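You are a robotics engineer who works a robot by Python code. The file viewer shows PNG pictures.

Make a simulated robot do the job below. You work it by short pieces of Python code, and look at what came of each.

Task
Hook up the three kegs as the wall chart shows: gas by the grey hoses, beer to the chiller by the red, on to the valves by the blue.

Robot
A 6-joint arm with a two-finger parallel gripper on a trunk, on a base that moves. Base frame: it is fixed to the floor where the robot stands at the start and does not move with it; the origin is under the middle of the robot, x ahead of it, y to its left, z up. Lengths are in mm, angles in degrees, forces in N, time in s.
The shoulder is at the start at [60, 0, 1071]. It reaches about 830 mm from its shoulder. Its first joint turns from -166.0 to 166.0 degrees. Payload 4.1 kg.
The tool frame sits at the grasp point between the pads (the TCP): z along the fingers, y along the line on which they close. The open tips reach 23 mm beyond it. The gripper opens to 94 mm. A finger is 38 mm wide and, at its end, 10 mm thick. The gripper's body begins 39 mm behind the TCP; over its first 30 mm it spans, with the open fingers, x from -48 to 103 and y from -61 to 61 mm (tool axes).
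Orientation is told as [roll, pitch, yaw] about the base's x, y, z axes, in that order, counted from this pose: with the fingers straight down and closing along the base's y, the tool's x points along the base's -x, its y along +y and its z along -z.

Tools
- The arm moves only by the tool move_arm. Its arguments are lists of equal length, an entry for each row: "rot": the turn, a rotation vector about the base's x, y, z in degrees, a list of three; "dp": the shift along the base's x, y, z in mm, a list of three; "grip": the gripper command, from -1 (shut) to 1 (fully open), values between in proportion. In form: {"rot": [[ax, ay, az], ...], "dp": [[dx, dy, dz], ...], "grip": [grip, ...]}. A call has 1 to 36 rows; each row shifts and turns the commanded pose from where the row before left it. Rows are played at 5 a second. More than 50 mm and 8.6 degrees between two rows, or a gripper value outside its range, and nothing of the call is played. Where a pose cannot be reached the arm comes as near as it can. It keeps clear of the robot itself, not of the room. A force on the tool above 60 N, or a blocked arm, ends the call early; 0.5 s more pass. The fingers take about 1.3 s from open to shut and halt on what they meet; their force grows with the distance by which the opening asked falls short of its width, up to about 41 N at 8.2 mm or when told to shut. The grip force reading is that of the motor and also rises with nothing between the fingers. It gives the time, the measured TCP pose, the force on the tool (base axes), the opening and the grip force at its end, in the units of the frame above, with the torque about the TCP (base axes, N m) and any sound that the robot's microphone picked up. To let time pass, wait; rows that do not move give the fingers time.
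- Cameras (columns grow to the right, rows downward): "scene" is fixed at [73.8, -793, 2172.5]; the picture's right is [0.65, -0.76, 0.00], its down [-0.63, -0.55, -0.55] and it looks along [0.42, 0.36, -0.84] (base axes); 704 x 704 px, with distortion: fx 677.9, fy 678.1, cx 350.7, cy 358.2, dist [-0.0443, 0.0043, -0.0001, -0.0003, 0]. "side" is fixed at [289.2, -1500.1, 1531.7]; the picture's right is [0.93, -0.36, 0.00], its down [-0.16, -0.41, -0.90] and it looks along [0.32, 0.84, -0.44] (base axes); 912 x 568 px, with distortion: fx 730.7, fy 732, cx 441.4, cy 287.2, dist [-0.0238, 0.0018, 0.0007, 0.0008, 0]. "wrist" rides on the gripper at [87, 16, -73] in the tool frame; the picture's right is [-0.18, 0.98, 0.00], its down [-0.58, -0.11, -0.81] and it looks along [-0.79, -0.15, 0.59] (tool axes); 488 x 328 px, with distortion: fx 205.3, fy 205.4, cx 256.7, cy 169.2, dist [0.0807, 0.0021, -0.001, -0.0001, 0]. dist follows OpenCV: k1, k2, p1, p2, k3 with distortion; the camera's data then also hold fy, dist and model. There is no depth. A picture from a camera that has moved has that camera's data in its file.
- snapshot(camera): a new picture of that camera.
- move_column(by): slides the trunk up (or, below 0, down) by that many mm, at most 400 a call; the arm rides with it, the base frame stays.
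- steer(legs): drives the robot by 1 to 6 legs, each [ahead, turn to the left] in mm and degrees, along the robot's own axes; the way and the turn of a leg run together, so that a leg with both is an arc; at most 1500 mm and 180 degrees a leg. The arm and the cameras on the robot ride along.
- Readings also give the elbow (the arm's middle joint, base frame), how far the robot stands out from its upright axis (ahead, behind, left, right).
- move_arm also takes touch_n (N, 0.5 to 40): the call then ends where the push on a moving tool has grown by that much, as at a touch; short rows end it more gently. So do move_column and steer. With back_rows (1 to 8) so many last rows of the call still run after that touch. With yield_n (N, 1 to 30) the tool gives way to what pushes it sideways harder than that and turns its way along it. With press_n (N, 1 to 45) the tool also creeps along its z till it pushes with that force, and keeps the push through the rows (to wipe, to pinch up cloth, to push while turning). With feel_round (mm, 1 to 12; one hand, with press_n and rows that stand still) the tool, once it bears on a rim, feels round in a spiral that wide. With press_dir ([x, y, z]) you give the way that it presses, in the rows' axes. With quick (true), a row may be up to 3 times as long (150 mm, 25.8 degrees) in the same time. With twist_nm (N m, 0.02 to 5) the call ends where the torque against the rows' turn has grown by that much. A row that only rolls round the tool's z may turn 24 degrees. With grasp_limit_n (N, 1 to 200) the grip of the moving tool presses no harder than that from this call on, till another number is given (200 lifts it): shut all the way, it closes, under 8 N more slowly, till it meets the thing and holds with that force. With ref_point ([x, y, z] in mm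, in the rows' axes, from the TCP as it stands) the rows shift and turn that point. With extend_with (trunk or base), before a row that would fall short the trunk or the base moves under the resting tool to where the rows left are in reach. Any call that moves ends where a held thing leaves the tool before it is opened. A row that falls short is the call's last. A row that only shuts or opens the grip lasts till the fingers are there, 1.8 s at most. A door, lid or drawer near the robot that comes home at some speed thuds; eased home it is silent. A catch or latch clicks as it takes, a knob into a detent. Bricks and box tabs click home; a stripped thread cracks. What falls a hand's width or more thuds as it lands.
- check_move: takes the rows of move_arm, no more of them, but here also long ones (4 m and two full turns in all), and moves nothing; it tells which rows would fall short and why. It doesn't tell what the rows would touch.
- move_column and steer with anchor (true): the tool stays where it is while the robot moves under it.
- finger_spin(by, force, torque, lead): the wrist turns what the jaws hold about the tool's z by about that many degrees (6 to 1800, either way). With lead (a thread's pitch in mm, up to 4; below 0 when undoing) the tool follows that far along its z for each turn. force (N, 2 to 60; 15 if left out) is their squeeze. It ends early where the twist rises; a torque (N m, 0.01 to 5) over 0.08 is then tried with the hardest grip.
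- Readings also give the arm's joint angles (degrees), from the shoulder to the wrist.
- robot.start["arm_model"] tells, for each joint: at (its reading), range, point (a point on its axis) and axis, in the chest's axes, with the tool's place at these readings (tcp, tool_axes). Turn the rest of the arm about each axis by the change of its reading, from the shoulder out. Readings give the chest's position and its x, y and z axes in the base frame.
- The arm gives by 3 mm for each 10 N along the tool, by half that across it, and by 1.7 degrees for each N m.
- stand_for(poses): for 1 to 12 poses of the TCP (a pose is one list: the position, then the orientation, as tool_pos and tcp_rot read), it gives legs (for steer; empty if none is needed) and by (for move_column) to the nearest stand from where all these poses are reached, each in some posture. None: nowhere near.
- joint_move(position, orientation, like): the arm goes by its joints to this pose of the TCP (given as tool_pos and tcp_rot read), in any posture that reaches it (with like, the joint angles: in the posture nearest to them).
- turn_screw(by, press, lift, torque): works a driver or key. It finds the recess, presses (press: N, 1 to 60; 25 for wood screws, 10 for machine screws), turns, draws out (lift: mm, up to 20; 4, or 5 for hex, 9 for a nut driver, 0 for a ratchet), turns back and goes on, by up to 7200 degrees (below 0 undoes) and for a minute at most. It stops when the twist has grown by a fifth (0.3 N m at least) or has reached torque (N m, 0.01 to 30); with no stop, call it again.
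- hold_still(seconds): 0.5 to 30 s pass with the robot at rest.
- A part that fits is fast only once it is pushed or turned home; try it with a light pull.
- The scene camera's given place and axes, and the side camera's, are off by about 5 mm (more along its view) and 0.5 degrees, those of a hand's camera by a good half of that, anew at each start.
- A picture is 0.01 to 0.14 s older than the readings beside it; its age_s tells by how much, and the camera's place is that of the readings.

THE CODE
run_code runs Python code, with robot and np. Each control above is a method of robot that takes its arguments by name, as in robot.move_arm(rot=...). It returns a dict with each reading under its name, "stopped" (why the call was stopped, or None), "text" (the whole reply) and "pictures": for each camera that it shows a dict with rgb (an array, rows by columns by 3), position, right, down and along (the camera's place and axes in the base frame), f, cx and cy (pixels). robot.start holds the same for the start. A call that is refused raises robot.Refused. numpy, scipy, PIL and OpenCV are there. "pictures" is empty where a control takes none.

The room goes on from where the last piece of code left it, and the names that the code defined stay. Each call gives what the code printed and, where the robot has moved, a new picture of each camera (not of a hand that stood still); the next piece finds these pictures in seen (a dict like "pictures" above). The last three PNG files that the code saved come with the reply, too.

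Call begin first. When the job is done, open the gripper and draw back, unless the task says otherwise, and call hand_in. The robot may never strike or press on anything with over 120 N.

Request:
begin()

```text
The code runs in /workdir/runs/start0.
time: 0.0
tool_pos: [192.1, -347.9, 1153.5]
tcp_rot: [0.1, 0.0, 0.1]
wrist_force: [-1.3, -0.9, -0.2]
wrist_torque: [0.02, -0.01, -0.01]
gripper_width: 94.1
gripper_force: 0.1
joint angles: [69.0, 0.2, 0.0, 104.9, 0.0, 74.9, -69.0]
elbow: [75.5, -35.2, 1384.9]
trunk travel left (down, up): [-501.0, 89.0]
robot x, y, heading: [0.4, 0.2, 0.1]
stands out: [255.0, 255.0, 268.0, 408.0]
chest position: [0.2, 0.3, 1070.5]
chest axes: [[1.0, 0.0, 0.0], [0.0, 1.0, 0.0], [0.0, 0.0, 1.0]]
at 0 s; pictures: scene, wrist, side
```

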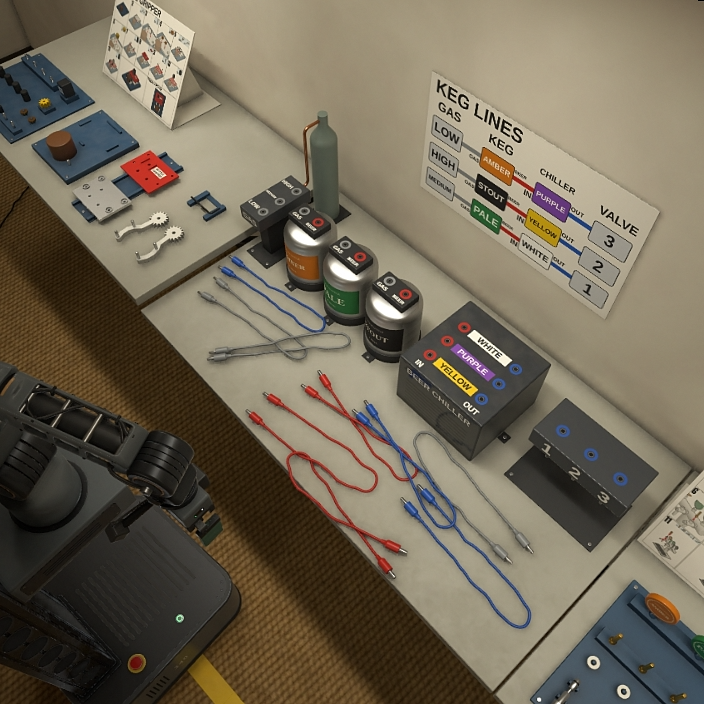

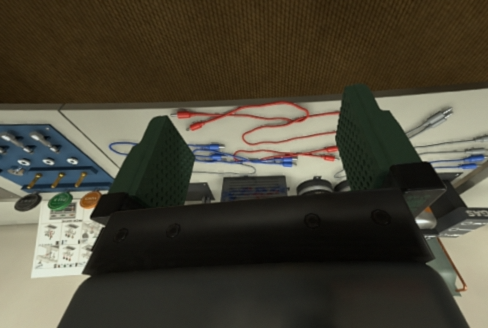

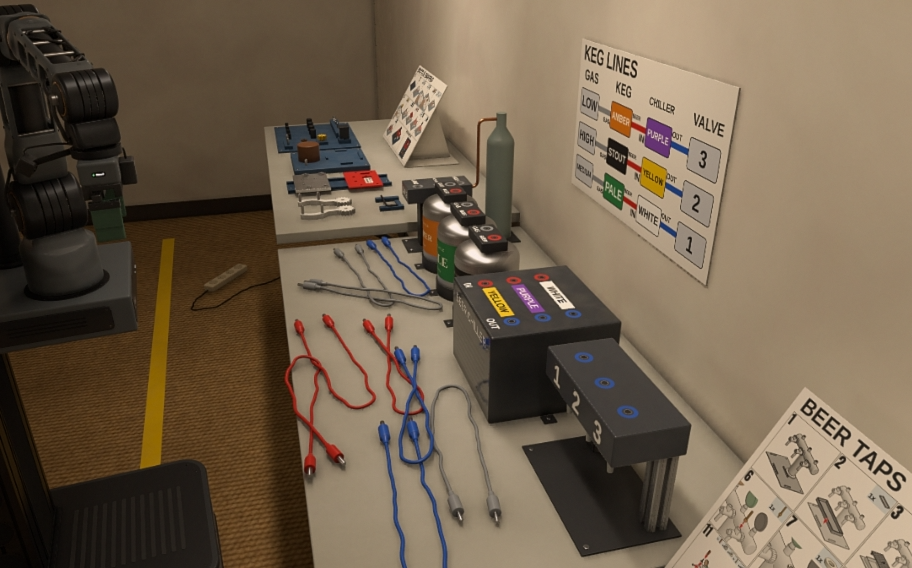

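```python
import cv2, json
from PIL import Image
S=robot.start
print({k:v for k,v in S.items() if k not in('pictures','text')})
for k,p in S['pictures'].items():
    print(k,{a:b for a,b in p.items() if a!='rgb'})
def crop(p,box,sc,name):
    im=p['rgb'] if isinstance(p,dict) else p
    x0,y0,x1,y1=box
    c=cv2.resize(im[y0:y1,x0:x1],None,fx=sc,fy=sc,interpolation=cv2.INTER_CUBIC)
    Image.fromarray(c).save(name)
P0=S['pictures']
crop(P0['scene'],(410,60,680,330),4,'a.png')
crop(P0['scene'],(180,150,460,400),4,'b.png')
crop(P0['scene'],(230,330,560,650),3.5,'c.png')
```

```text
{'stopped': None, 'time': 0.0, 'tool_pos': [192.1, -347.9, 1153.5], 'tcp_rot': [0.1, 0.0, 0.1], 'wrist_force': [-1.3, -0.9, -0.2], 'wrist_torque': [0.02, -0.01, -0.01], 'gripper_width': 94.1, 'gripper_force': 0.1, 'joint angles': [69.0, 0.2, 0.0, 104.9, 0.0, 74.9, -69.0], 'elbow': [75.5, -35.2, 1384.9], 'trunk travel left (down, up)': [-501.0, 89.0], 'robot x, y, heading': [0.4, 0.2, 0.1], 'stands out': [255.0, 255.0, 268.0, 408.0], 'chest position': [0.2, 0.3, 1070.5], 'chest axes': [[1.0, 0.0, 0.0], [0.0, 1.0, 0.0], [0.0, 0.0, 1.0]], 'arm_model': {'at': [69.05, 0.22, 0.0, 104.9, -0.01, 74.88, -69.05], 'range': [[-164.0, 164.0], [-84.0, 118.0], [0.0, 0.0], [2.0, 147.0], [-164.0, 164.0], [-115.0, 115.0], [-172.0, 172.0]], 'point': [[60.0, 0.0, -160.8], [60.0, 0.0, 0.1], [60.2, -0.3, 93.7], [73.4, -34.9, 312.1], [114.0, -140.9, 318.9], [193.1, -347.4, 259.2], [193.1, -347.4, 189.2]], 'axis': [[0.0, 0.0, -1.0], [0.9339, 0.3576, 0.0], [0.0, 0.0, 0.0], [0.9339, 0.3576, 0.0], [0.3452, -0.9015, -0.2609], [0.9339, 0.3576, -0.0001], [-0.0001, 0.0, -1.0]], 'slides': [False, False, False, False, False, False, False], 'tcp': [193.1, -347.4, 82.2], 'tool_axes': [[-1.0, 0.0, 0.0001], [0.0, 1.0, 0.0], [-0.0001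, 0.0, -1.0]]}}
scene {'position': array([  73.8, -793. , 2172.5]), 'right': array([ 0.6514, -0.7587,  0.    ]), 'down': array([-0.6349, -0.5451, -0.5475]), 'along': array([ 0.4154,  0.3567, -0.8368]), 'f': 677.9, 'cx': 350.7, 'cy': 358.2, 'fy': 678.1, 'dist': array([-0.0443,  0.0043, -0.0001, -0.0003,  0.    ]), 'model': 'radial', 'age_s': 0.11}
wrist {'position': array([ 105. , -331.7, 1223.7]), 'right': array([0.1846, 0.9828, 0.0014]), 'down': array([ 0.5815, -0.1104,  0.8061]), 'along': array([ 0.7923, -0.1479, -0.5918]), 'f': 205.3, 'cx': 256.7, 'cy': 169.2, 'fy': 205.4, 'dist': array([ 0.0807,  0.0021, -0.001 , -0.0001,  0.    ]), 'model': 'radial', 'age_s': 0.118}
side {'position': array([  289.2, -1500.1,  1531.7]), 'right': array([ 0.9341, -0.3571,  0.    ]), 'down': array([-0.1576, -0.4123, -0.8973]), 'along': array([ 0.3205,  0.8381, -0.4414]), 'f': 730.7, 'cx': 441.4, 'cy': 287.2, 'fy': 732.0, 'dist': array([-0.0238,  0.0018,  0.0007,  0.0008,  0.    ]), 'model': 'radial', 'age_s': 0.09}
at 0 s; pictures: a.png, b.png, c.png
```

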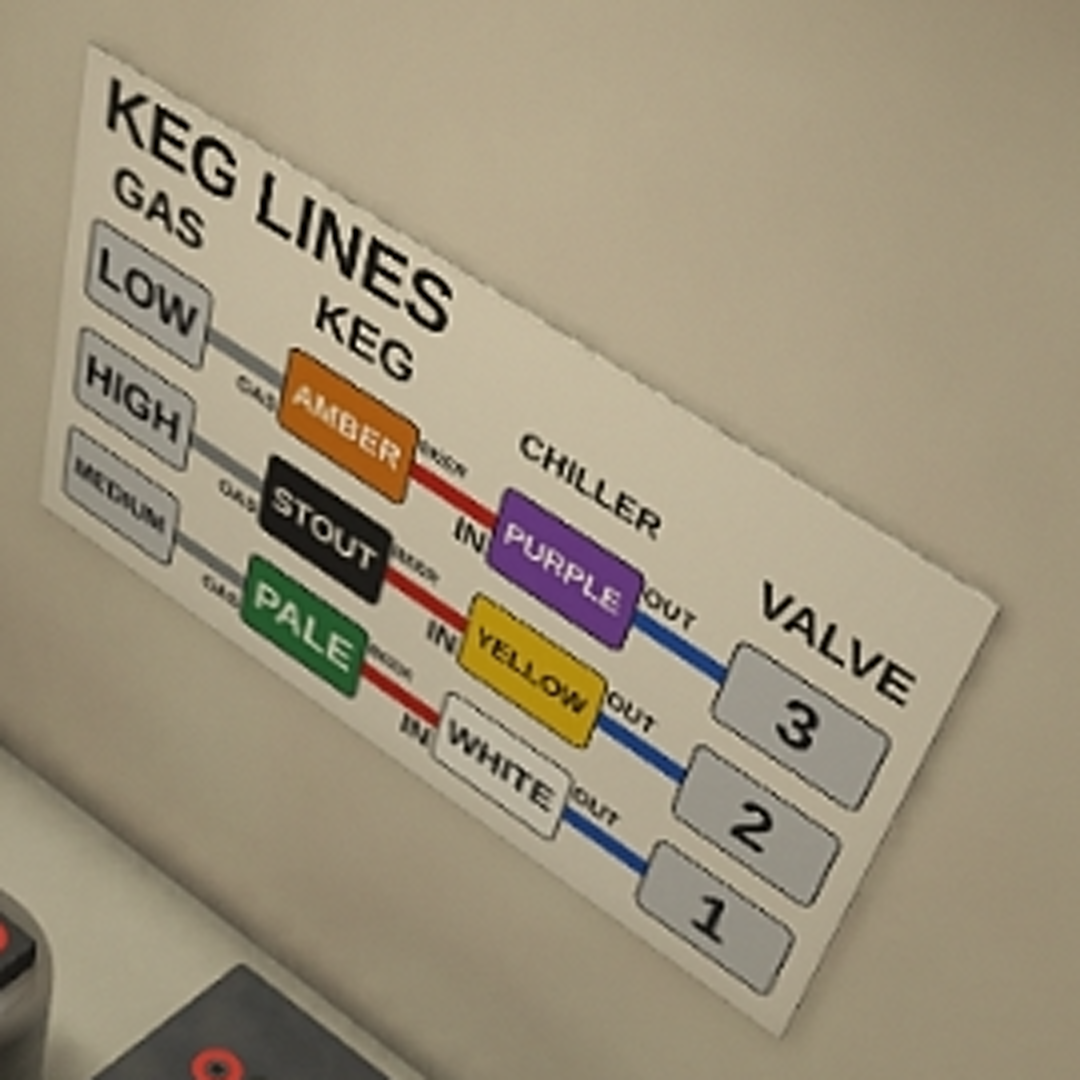

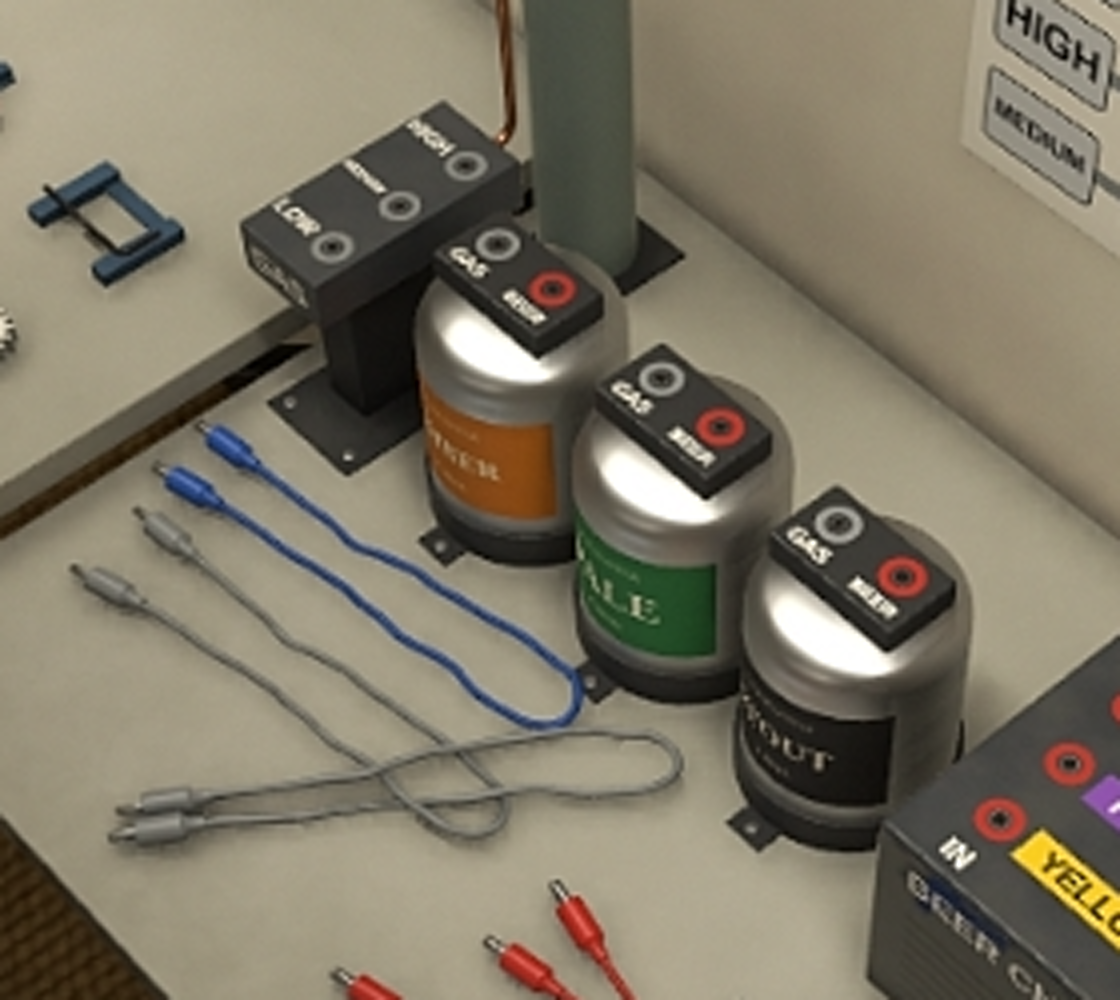

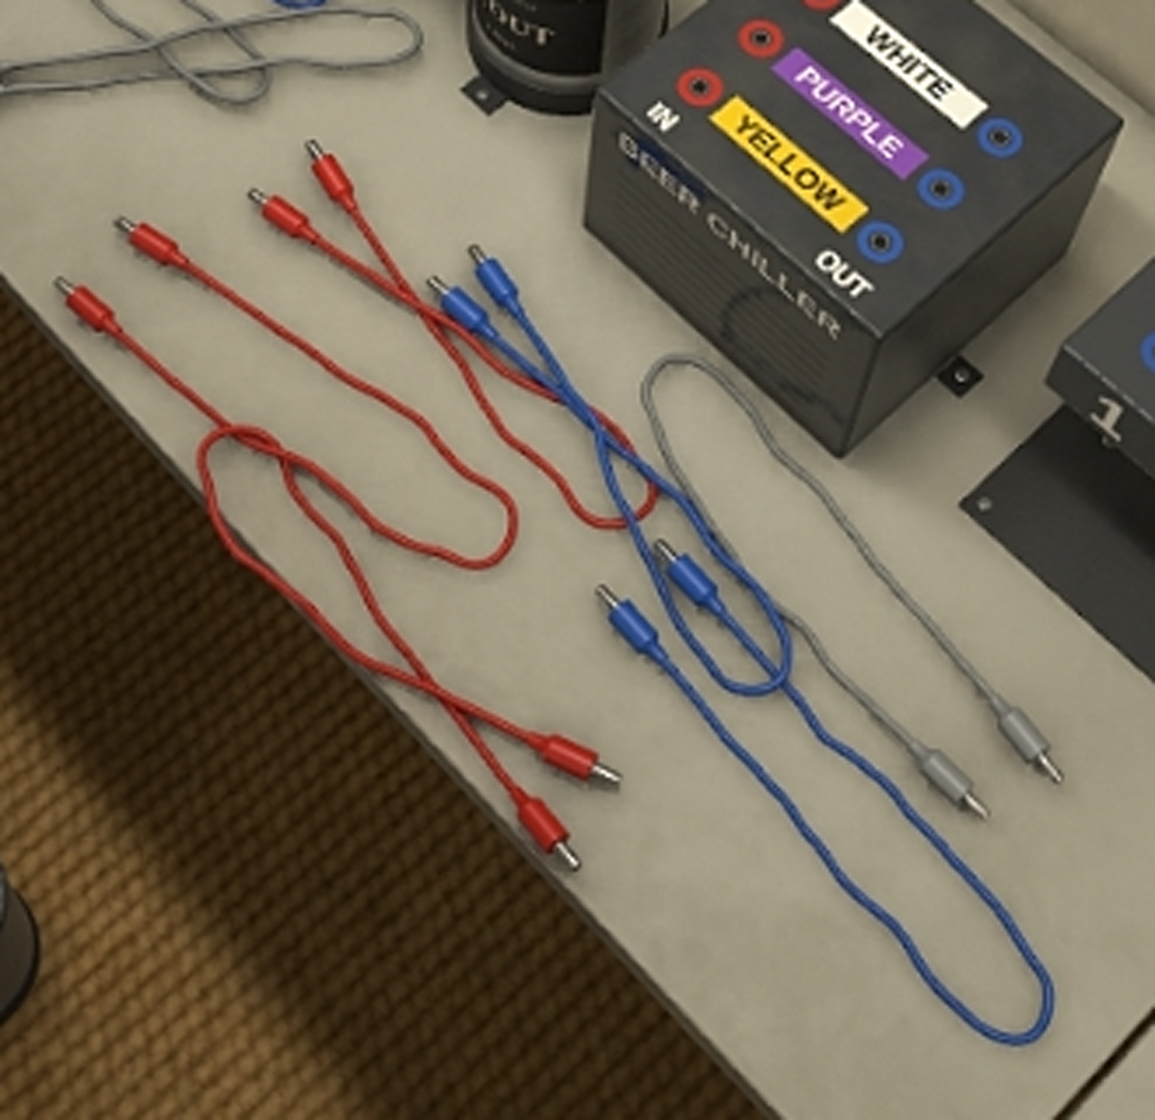

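```python
def Kof(p): return np.array([[p['f'],0,p['cx']],[0,p.get('fy',p['f']),p['cy']],[0,0,1.]])
def Rof(p): return np.array([p['right'],p['down'],p['along']])
def ray(p,uv):
    n=cv2.undistortPoints(np.array([[uv]],float),Kof(p),np.array(p['dist'],float))[0,0]
    d=Rof(p).T@np.array([n[0],n[1],1.]); return np.array(p['position'],float),d/np.linalg.norm(d)
def proj(p,X):
    X=np.atleast_2d(np.array(X,float)); c=(X-p['position'])@Rof(p).T
    uv,_=cv2.projectPoints(c,np.zeros(3),np.zeros(3),Kof(p),np.array(p['dist'],float)); return uv[:,0]
def onz(p,uv,z):
    o,d=ray(p,uv); return o+d*(z-o[2])/d[2]
def tri(*obs):
    A=np.zeros((3,3));b=np.zeros(3);rs=[]
    for p,uv in obs:
        o,d=ray(p,uv);M=np.eye(3)-np.outer(d,d);A+=M;b+=M@o;rs.append((o,M))
    X=np.linalg.solve(A,b); return X,[round(float(np.linalg.norm(M@(X-o))),1) for o,M in rs]
np.set_printoptions(precision=1,suppress=True,linewidth=150)
crop(P0['side'],(380,150,600,340),5,'a.png')
crop(P0['side'],(460,250,720,480),4,'b.png')
crop(P0['side'],(270,220,530,568),3.5,'c.png')
```

```text
at 0 s; pictures: a.png, b.png, c.png
```

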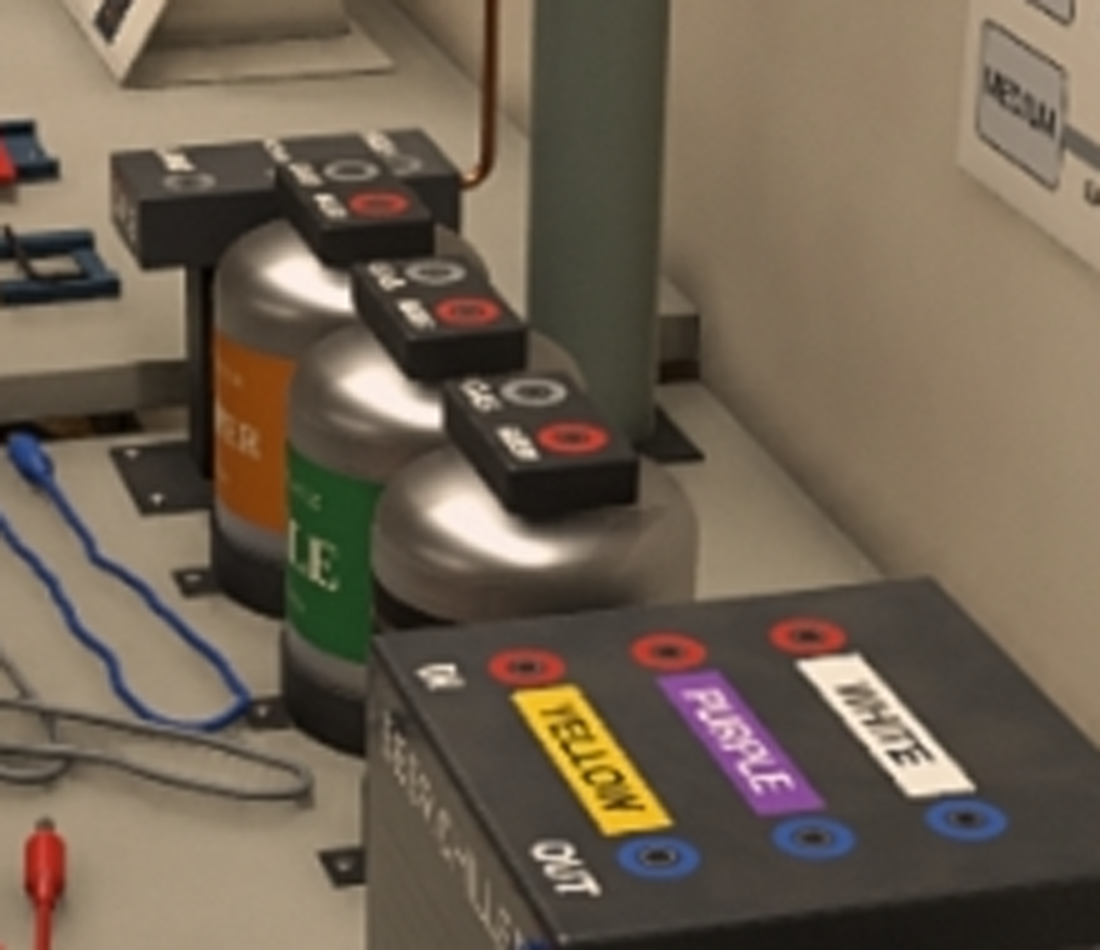

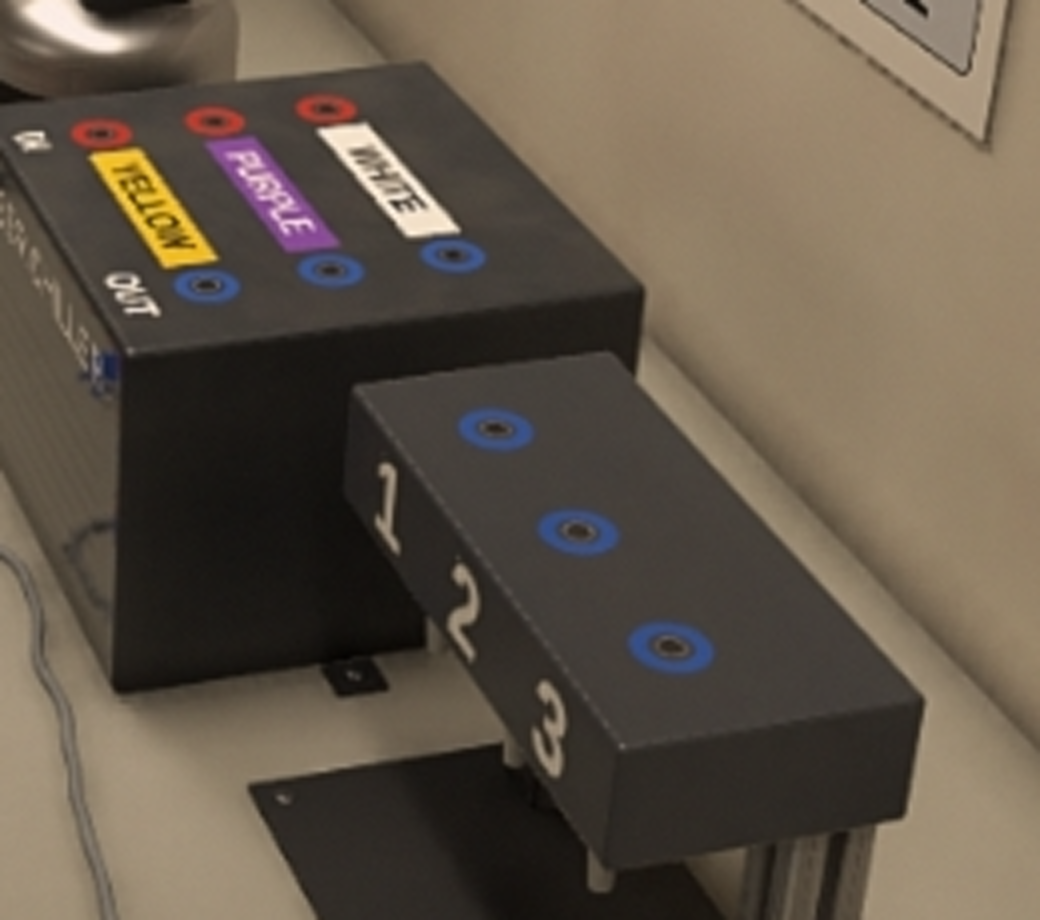

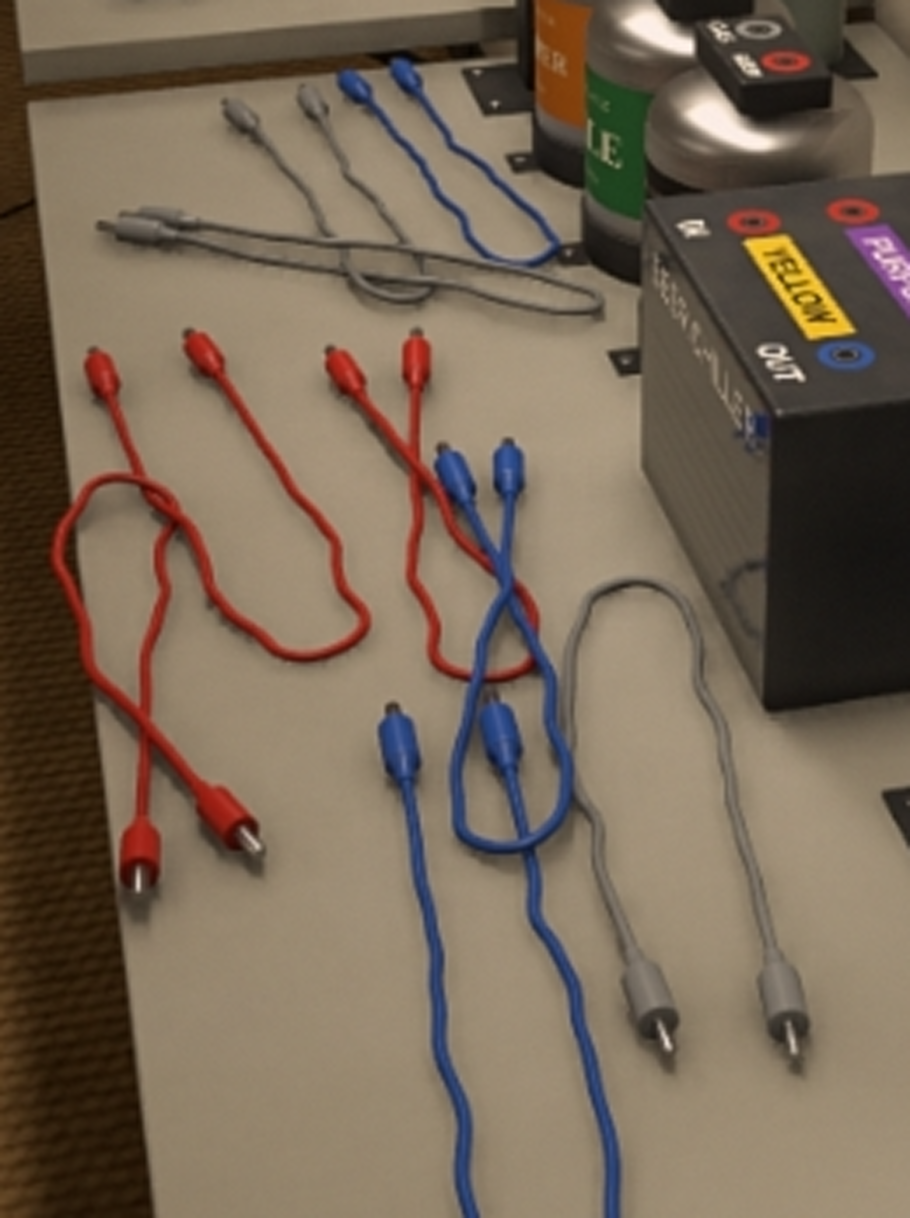

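```python
def px(box,sc,x,y): return (box[0]+(x+0.5)/sc-0.5, box[1]+(y+0.5)/sc-0.5)
sb=lambda x,y:px((180,150),4,x,y); sc_=lambda x,y:px((230,330),3.5,x,y)
da=lambda x,y:px((380,150),5,x,y); db=lambda x,y:px((460,250),4,x,y); dc=lambda x,y:px((270,220),3.5,x,y)
OBS={'LOW':(sb(332,246),da(189,182)),'HIGH':(sb(467,165),da(402,164)),
'Ag':(sb(497,243),da(352,170)),'Ab':(sb(552,289),da(379,204)),
'Pg':(sb(661,378),da(435,272)),'Pb':(sb(720,427),da(467,311)),
'Sg':(sb(839,523),da(533,391)),'Sb':(sb(903,576),da(572,437)),
'Yi':(sb(999,819),da(527,667)),'Ui':(sb(1069,764),da(669,652)),'Wi':((464.3,327.7),da(807,636)),
'Yo':(sc_(879,242),da(657,857)),'Uo':(sc_(940,189),da(813,837)),'Wo':(sc_(1000,137),da(965,819)),
'V1':((562.5,431),db(495,429)),'V2':((591,454.5),db(578,531)),'V3':((620.5,479),db(671,647)),
'chcorner':(sc_(842,455),dc(768,710)),'tab':(sb(752,828),da(345,866)),'tabA':(sb(444,547),da(197,580)),
'tipR':(sc_(576,866),dc(138,890)),'tipG':(sc_(1059,777),dc(795,1055)),'tipG2':(sc_(986,815),dc(668,1050)),'bottle':((323,113),(501.5,113.5))}
T3={}
for k,(a,b) in OBS.items():
    X,e=tri((P0['scene'],a),(P0['side'],b));T3[k]=X;print(k,X,e)
def topview(p,z,xr=(300,1050),yr=(-850,650),s=1.0,grid=100):
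    # image: up=+x, left=+y
    xs=np.arange(xr[1],xr[0],-1/s);ys=np.arange(yr[1],yr[0],-1/s)
    Y,X=np.meshgrid(ys,xs);W=np.stack([X,Y,np.full_like(X,z)],-1).reshape(-1,3)
    c=(W-p['position'])@Rof(p).T
    x=c[:,0]/c[:,2];y=c[:,1]/c[:,2];r2=x*x+y*y;k1,k2,p1,p2,k3=p['dist']
    f=1+k1*r2+k2*r2**2
    u=p['f']*(x*f+2*p1*x*y+p2*(r2+2*x*x))+p['cx'];v=p['fy']*(y*f+p1*(r2+2*y*y)+2*p2*x*y)+p['cy']
    u[c[:,2]<=1]=-1
    im=cv2.remap(p['rgb'],u.reshape(X.shape).astype('f4'),v.reshape(X.shape).astype('f4'),cv2.INTER_CUBIC)
    if grid:
        ov=im.copy()
        for gx in np.arange(np.ceil(xr[0]/grid)*grid,xr[1],grid):
            r=int(round((xr[1]-gx)*s));cv2.line(ov,(0,r),(im.shape[1],r),(255,255,0),1);cv2.putText(im,'%d'%gx,(2,r-2),0,0.45,(255,255,255),1);cv2.putText(ov,'%d'%gx,(2,r-2),0,0.45,(255,255,255),1)
        for gy in np.arange(np.ceil(yr[0]/grid)*grid,yr[1],grid):
            r=int(round((yr[1]-gy)*s));cv2.line(ov,(r,0),(r,im.shape[0]),(255,255,0),1);cv2.putText(im,'%d'%gy,(r+2,12),0,0.45,(255,255,255),1);cv2.putText(ov,'%d'%gy,(r+2,12),0,0.45,(255,255,255),1)
        im=cv2.addWeighted(im,0.75,ov,0.25,0)
    return im
def save(im,n): Image.fromarray(im).save(n)
save(topview(P0['scene'],T3['tab'][2]+5),'a.png')
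```

```text
LOW [873.3 190.7 941.7] [3.5, 3.5]
HIGH [983.5 175.8 942.3] [2.2, 2.2]
Ag [922.3  90.4 972.6] [2.6, 2.6]
Ab [915.5  38.4 972.4] [2.6, 2.6]
Pg [903.2 -60.2 972.9] [2.6, 2.6]
Pb [ 896.8 -111.7  972.8] [2.5, 2.5]
Sg [ 884.5 -210.7  973.6] [2.8, 2.8]
Sb [ 878.5 -262.2  973.4] [2.5, 2.5]
Yi [ 801.2 -392.2  942.5] [2.1, 2.1]
Ui [ 855.7 -399.6  942.5] [1.9, 1.9]
Wi [ 908.5 -408.9  944.3] [1.8, 1.8]
Yo [ 782.4 -540.9  942.5] [1.9, 1.9]
Uo [ 837.  -548.1  943. ] [1.7, 1.7]
Wo [ 891.8 -555.2  943.2] [2.0, 2.0]
V1 [ 816.6 -712.3  963.2] [1.4, 1.4]
V2 [ 808.1 -782.2  963.7] [1.4, 1.4]
V3 [ 799.6 -852.   963.8] [1.4, 1.4]
chcorner [ 731.9 -578.8  775.2] [3.4, 3.4]
tab [ 795.7 -225.7  773.8] [2.8, 2.8]
tabA [832.5  70.4 776.1] [2.8, 2.8]
tipR [ 414.5 -614.6  787.8] [2.6, 2.6]
tipG [ 643.4 -799.2  780.4] [2.5, 2.5]
tipG2 [ 596.2 -778.7  780.8] [2.3, 2.3]
bottle [1099.7  181.8 1110.7] [4.2, 4.2]
at 0 s; pictures: a.png
```

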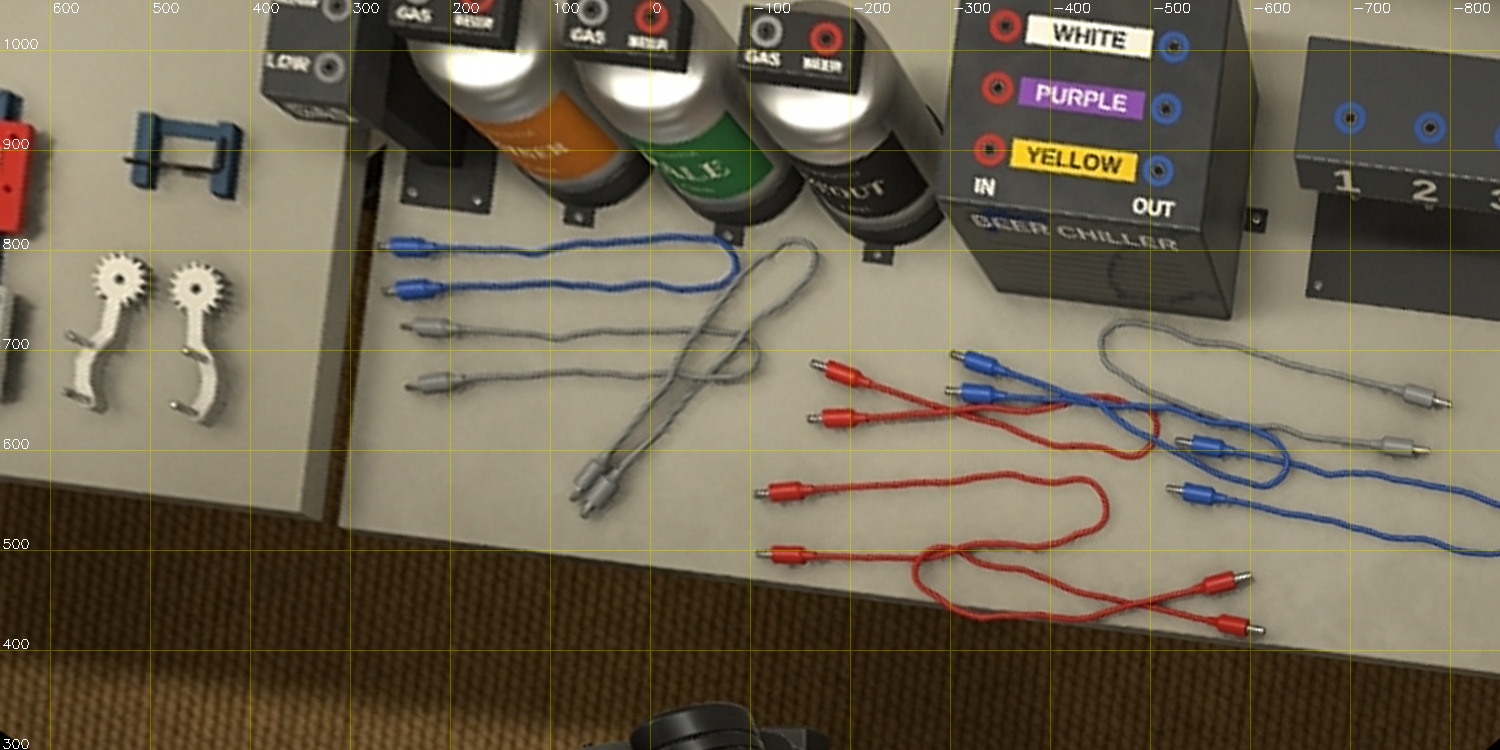

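```python
from scipy.spatial.transform import Rotation as Rot
from scipy.optimize import least_squares
R0=np.diag([-1.,1,-1])
def rpy2R(r): return Rot.from_euler('xyz',r,degrees=True).as_matrix()@R0
def R2rpy(R): return Rot.from_matrix(R@R0.T).as_euler('xyz',degrees=True)
print([m for m in dir(robot) if not m.startswith('_')])
crop(P0['side'],(0,0,220,360),3,'a.png')
crop(P0['scene'],(0,340,260,704),3,'b.png')
crop(P0['wrist'],(0,0,488,328),2.5,'c.png')
r=robot.check_move(rot=[[0,0,0]],dp=[[300,0,0]],grip=[1]);print(r)
```

```text
['Refused', 'start']
{'stopped': None, 'text': 'every row is in reach', 'every row is in reach': '', 'pictures': {}}
at 0 s; pictures: scene, wrist, side, a.png, b.png, c.png
```

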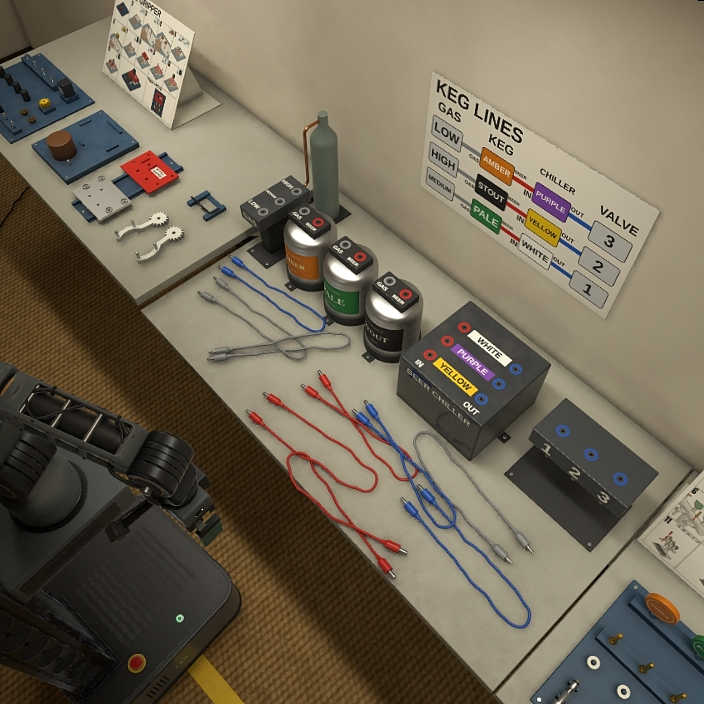

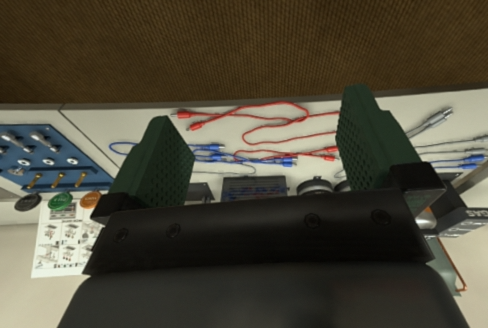

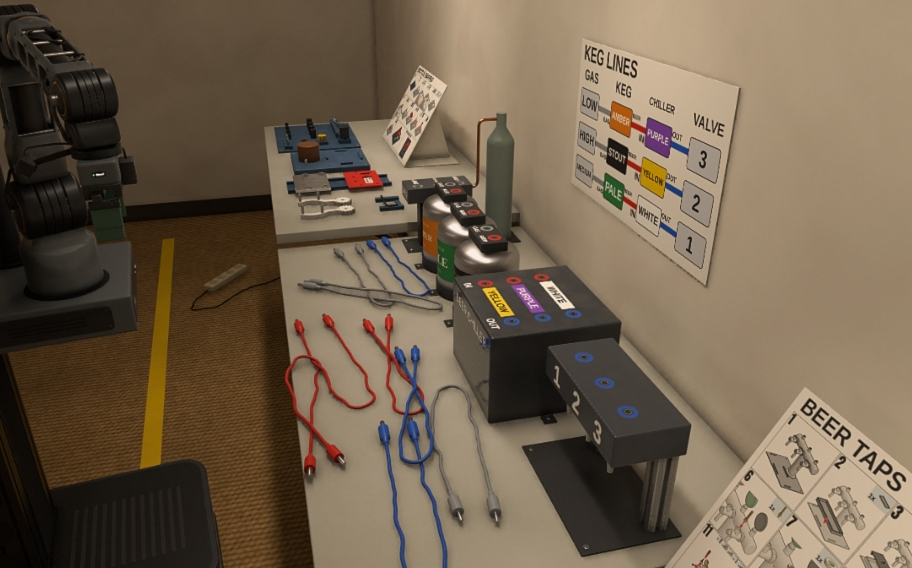

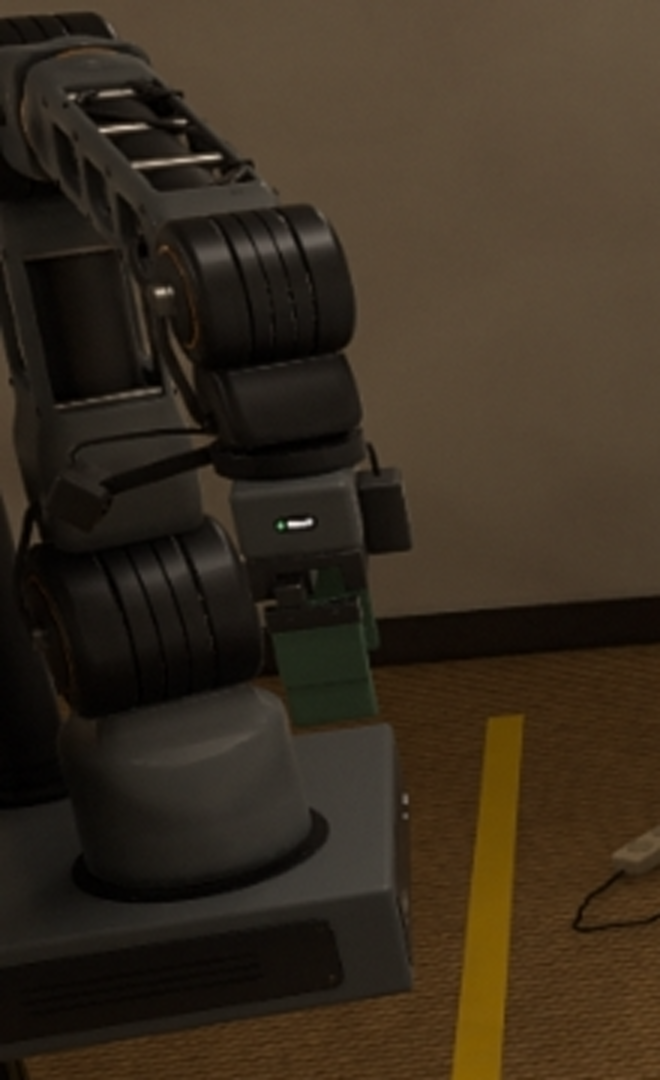

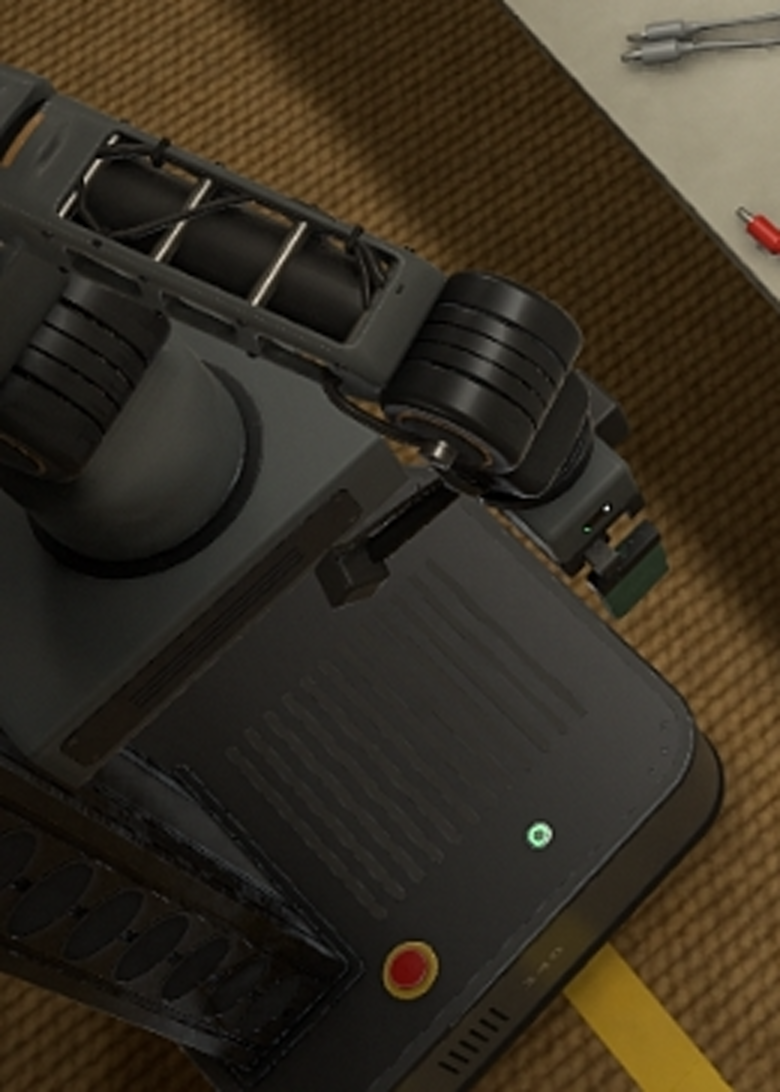

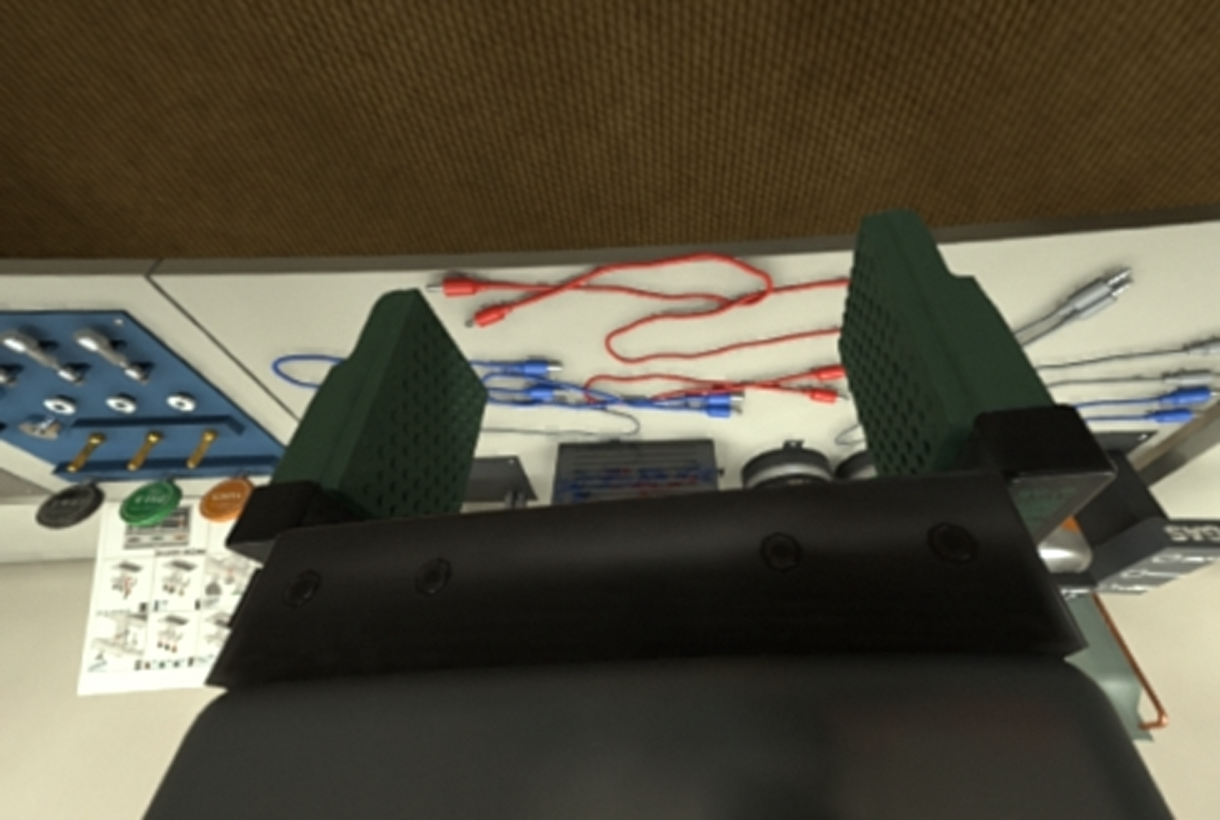

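```python
AM=S['arm_model']; JI=[0,1,3,4,5,6]
JP=np.array(AM['point'])[JI];JA=np.array(AM['axis'])[JI];JA/=np.linalg.norm(JA,axis=1)[:,None]
QAT=np.array(AM['at'])[JI];QR=np.array(AM['range'])[JI]
TCP0=np.array(AM['tcp']);RT0=np.array(AM['tool_axes']).T
def rv(v): return cv2.Rodrigues(np.radians(np.array(v,float)))[0]
def lg(R): return Rot.from_matrix(R).as_rotvec(degrees=True)
def Rz(a): return rv([0,0,a])
def fk(q,full=False):
    R=np.eye(3);t=np.zeros(3);pts=[];ax=[]
    for i in range(6):
        pts.append(R@JP[i]+t);ax.append(R@JA[i])
        Ri=rv(JA[i]*(q[i]-QAT[i]));t=t+R@(JP[i]-Ri@JP[i]);R=R@Ri
    p=R@TCP0+t
    return (p,R@RT0,np.array(pts),np.array(ax)) if full else (p,R@RT0)
ST={}
def upd(r):
    global ST
    if 'tool_pos' in r:
        ST=dict(r); ST['p']=np.array(r['tool_pos'],float);ST['R']=rpy2R(r['tcp_rot']);ST['q']=np.array(r['joint angles'])[JI]
        ST['cp']=np.array(r['chest position'],float);ST['cR']=np.array(r['chest axes'],float).T
        h=r['robot x, y, heading'][2];ST['cR']=Rz(h);ST['F']=np.array(r['wrist_force'],float)
    return r
upd(S)
def ik(p,R,q0,ch=None,it=30):
    cp,cR=ch if ch else (ST['cp'],ST['cR'])
    p=cR.T@(np.array(p)-cp);R=cR.T@R;q=np.array(q0,float)
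    for _ in range(it):
        pp,RR,pts,ax=fk(q,True)
        e=np.r_[p-pp,np.radians(lg(R@RR.T))*200]
        if np.linalg.norm(e)<0.05:break
        J=np.vstack([np.cross(ax,pp-pts).T,ax.T*200])
        dq=np.degrees(np.linalg.solve(J.T@J+4*np.eye(6),J.T@e));m=np.abs(dq).max()
        q+=dq*min(1,25/m)
    return q,np.linalg.norm(e)
def margin(q): return np.minimum(q-QR[:,0],QR[:,1]-q)
wrap=lambda a:(np.array(a)+180)%360-180
def iks(p,R,ch=None):
    cp,cR=ch if ch else (ST['cp'],ST['cR'])
    w=cR.T@(np.array(p)-177*R[:,2]-cp);j1=-np.degrees(np.arctan2(w[1],w[0]-60));out=[]
    for s in ([0,60,0],[90,60,0],[-90,60,0],[0,60,180],[0,-60,0]):
        q,e=ik(p,R,[j1,30,80]+s,ch,60)
        if e<1:
            q=wrap(q);q2=q.copy();q2[3]+=180;q2[4]*=-1;q2[5]+=180
            out=[q,wrap(q2)];break
    return sorted(out,key=lambda q:-q[4])
def interp(p0,Ra,p1,Rb,step=35,astep=7,rotvec=None):
    d=np.array(p1,float)-p0;w=lg(Rb@Ra.T) if rotvec is None else np.array(rotvec,float)
    n=int(max(1,np.ceil(np.linalg.norm(d)/step),np.ceil(np.linalg.norm(w)/astep)))
    return [(p0+d*(i+1)/n,rv(w*(i+1)/n)@Ra) for i in range(n)]
def trace(poses,q0=None,ch=None):
    q=ST['q'] if q0 is None else q0;Q=[];E=[]
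    for p,R in poses:
        q,e=ik(p,R,q,ch);Q.append(q);E.append(e)
    return np.array(Q),np.array(E)
GRIP=1.0
def w2g(w): return float(np.clip(w/94*2-1,-1,1))
def brief(r=None):
    print('t',ST['time'],'p',ST['p'],'rpy',ST['tcp_rot'],'F',ST['F'],'w',ST['gripper_width'],ST['gripper_force'],'q',ST['q'],'stop:',ST['stopped'])
def play(poses,grip=None,check=True,**kw):
    global GRIP
    if grip is not None: GRIP=grip
    if check:
        Q,E=trace(poses);m=np.array([margin(q) for q in Q]).min(0)
        jump=np.abs(np.diff(np.vstack([ST['q'],Q]),axis=0)).max()
        if E.max()>2 or m.min()<1 or jump>45: raise RuntimeError('path bad: err %.1f margins %s jump %.0f end %s'%(E.max(),m,jump,Q[-1]))
    p,R=ST['p'],ST['R'];dp=[];ro=[]
    for a,b in poses:
        dp.append([float(x) for x in a-p]);ro.append([float(x) for x in lg(b@R.T)]);p,R=a,b
    for i in range(0,len(dp),36):
        r=upd(robot.move_arm(rot=ro[i:i+36],dp=dp[i:i+36],grip=[GRIP]*len(dp[i:i+36]),**kw))
        if r['stopped']: print('STOP',r['stopped']);break
    return r
def path(wps,step=35,astep=7,start=None):
    p,R=start if start else (ST['p'],ST['R']);out=[]
    for a,b in wps:
        b=R if b is None else b;a=p if a is None else np.array(a,float)
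        out+=interp(p,R,a,b,step,astep);p,R=a,b
    return out
def go(p=None,R=None,step=35,astep=7,**kw): return play(path([(p,R)],step,astep),**kw)
def toolR(az,el,roll=0):
    # tool z has azimuth az and points el below the level; roll 0: camera on top, 180: camera below
    Z=np.array([np.cos(np.radians(el)),0,-np.sin(np.radians(el))]);X=np.array([np.sin(np.radians(el)),0,np.cos(np.radians(el))])
    return Rz(az)@np.array([X,np.cross(Z,X),Z]).T@Rz(roll)
BA=-7.1;RB=Rz(BA)
def B(u,v,z): return RB@np.array([u,v,z],float)
def toB(p): return RB.T@np.array(p,float)
p,R=fk(ST['q']);print(ST['cR']@p+ST['cp'],R2rpy(ST['cR']@R));brief()
for k,X in T3.items(): print(k,toB(X))
ch=(B(200,50,1071),RB)
for az in range(-180,180,30): print(az,iks(B(650,50,803),toolR(az+BA,30),ch))
for az in range(-180,180,30): print(az,iks(B(880,50,1005),toolR(az+BA,60,180),ch))
```

```text
[ 194.2 -346.6 1152.8] [ 0.  -0.   0.1]
t 0.0 p [ 192.1 -347.9 1153.5] rpy [0.1, 0.0, 0.1] F [-1.3 -0.9 -0.2] w 94.1 0.1 q [ 69.    0.2 104.9   0.   74.9 -69. ] stop: None
LOW [843.1 297.2 941.7]
HIGH [954.3 296.  942.3]
Ag [904.1 203.7 972.6]
Ab [903.8 151.2 972.4]
Pg [903.7  51.9 972.9]
Pb [903.7   0.  972.8]
Sg [903.8 -99.8 973.6]
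Sb [ 904.1 -151.6  973.4]
Yi [ 843.5 -290.2  942.5]
Ui [ 898.5 -290.7  942.5]
Wi [ 952.  -293.5  944.3]
Yo [ 843.3 -440.1  942.5]
Uo [ 898.4 -440.4  943. ]
Wo [ 953.6 -440.8  943.2]
V1 [ 898.4 -605.9  963.2]
V2 [ 898.6 -676.3  963.7]
V3 [ 898.8 -746.6  963.8]
chcorner [ 797.9 -483.8  775.2]
tab [ 817.5 -125.6  773.8]
tabA [817.5 172.7 776.1]
tipR [ 487.2 -558.6  787.8]
tipG [ 737.3 -713.5  780.4]
tipG2 [ 687.9 -699.   780.8]
bottle [1068.8  316.3 1110.7]
-180 [array([ 0. , 71.7, 70.4, -0. , 97.9, -0. ]), array([  0. ,  71.7,  70.4, 180. , -97.9, 180. ])]
-150 [array([ -8.3,  69.5,  75.4, -18.7,  93.1, -12.3]), array([ -8.3,  69.5,  75.4, 161.3, -93.1, 167.7])]
-120 [array([-15.9,  64.4,  88. , -37.6,  81.1, -19. ]), array([-15.9,  64.4,  88. , 142.4, -81.1, 161. ])]
-90 [array([-21.4,  58.6, 104.3, -60.8,  67.4, -17.3]), array([-21.4,  58.6, 104.3, 119.2, -67.4, 162.7])]
-60 [array([-22.9,  54.3, 120.6, -94.1,  59.5,  -5.8]), array([-22.9,  54.3, 120.6,  85.9, -59.5, 174.2])]
-30 [array([ -16.6,   53. ,  133.6, -135.9,   64.6,    5.3]), array([ -16.6,   53. ,  133.6,   44.1,  -64.6, -174.7])]
0 [array([  0. ,  53.3, 138.8, 180. ,  72.1,  -0. ]), array([  0. ,  53.3, 138.8,  -0. , -72.1, 180. ])]
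30 [array([ 16.6,  52.9, 133.6, 135.9,  64.6,  -5.3]), array([ 16.6,  52.9, 133.6, -44.1, -64.6, 174.7])]
60 [array([ 23. ,  54.3, 120.6,  94.1,  59.5,   5.8]), array([  23. ,   54.3,  120.6,  -85.9,  -59.5, -174.2])]
90 [array([ 21.5,  58.6, 104.3,  60.8,  67.4,  17.3]), array([  21.5,   58.6,  104.3, -119.2,  -67.4, -162.7])]
120 [array([15.9, 64.4, 88. , 37.6, 81.1, 19. ]), array([  15.9,   64.4,   88. , -142.4,  -81.1, -161. ])]
150 [array([ 8.3, 69.5, 75.4, 18.7, 93.1, 12.3]), array([   8.3,   69.5,   75.4, -161.3,  -93.1, -167.7])]
-180 []
-150 []
-120 []
-90 [array([ -8.1,  60.4,  41.7, -29.9,  83.5, 103.1]), array([ -8.1,  60.4,  41.7, 150.1, -83.5, -76.9])]
-60 [array([ -7.6,  47.9,  64.6, -32.4,  59.5,  82.4]), array([ -7.6,  47.9,  64.6, 147.6, -59.5, -97.6])]
-30 [array([ -4.6,  40.6,  77.4, -26.4,  39.7,  51.8]), array([  -4.6,   40.6,   77.4,  153.6,  -39.7, -128.2])]
0 [array([ 0. , 38.1, 81.7,  0. , 30.2, -0. ]), array([   0. ,   38.1,   81.7, -180. ,  -30.2,  180. ])]
30 [array([  4.7,  40.6,  77.4,  26.4,  39.7, -51.9]), array([   4.7,   40.6,   77.4, -153.6,  -39.7,  128.1])]
60 [array([  7.6,  47.9,  64.6,  32.4,  59.5, -82.4]), array([   7.6,   47.9,   64.6, -147.6,  -59.5,   97.6])]
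90 [array([   8.1,   60.4,   41.7,   29.9,   83.5, -103.1]), array([   8.1,   60.4,   41.7, -150.1,  -83.5,   76.9])]
120 []
150 []
at 0 s; pictures: none, as the robot has not moved
```

```python
def base():
    x,y,h=ST['robot x, y, heading'];b=toB([x,y,0]);return np.array([b[0],b[1],h-BA])
r=upd(robot.steer(legs=[[0,31.5],[128,0],[0,-38.7]]));brief();print(base())
b=base()
r=upd(robot.steer(legs=[[0,float(-b[2])],[float(195-b[0]),0]]));brief();print(base());print(r['text'])
```

```text
t 4.7 p [ 258.  -301.1 1153.1] rpy [0.0, 0.0, -7.0] F [0.8 0.3 0.4] w 94.1 0.0 q [ 69.1   0.3 104.9   0.   74.8 -69.1] stop: None
[99.3 81.  -0.1]
t 6.2 p [ 354.4 -311.  1154.5] rpy [-0.1, 0.0, -6.7] F [-0.3 -0.2  0.1] w 94.1 0.1 q [ 69.    0.3 104.8   0.   74.8 -69. ] stop: None
[198.1  82.4   0.3]
time: 6.2
tool_pos: [354.4, -311.0, 1154.5]
tcp_rot: [-0.1, 0.0, -6.7]
wrist_force: [-0.3, -0.2, 0.1]
wrist_torque: [0.0, -0.04, 0.0]
gripper_width: 94.1
gripper_force: 0.1
joint angles: [69.0, 0.3, 0.0, 104.8, 0.0, 74.8, -69.0]
elbow: [271.6, 9.7, 1381.6]
trunk travel left (down, up): [-501.0, 89.0]
robot x, y, heading: [206.8, 57.3, -6.8]
stands out: [262.0, 262.0, 268.0, 409.0]
chest position: [203.4, 56.3, 1071.0]
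chest axes: [[0.993, -0.1184, 0.0007], [0.1184, 0.993, 0.0], [-0.0007, 0.0001, 1.0]]
at 6 s; pictures: scene, wrist, side
```

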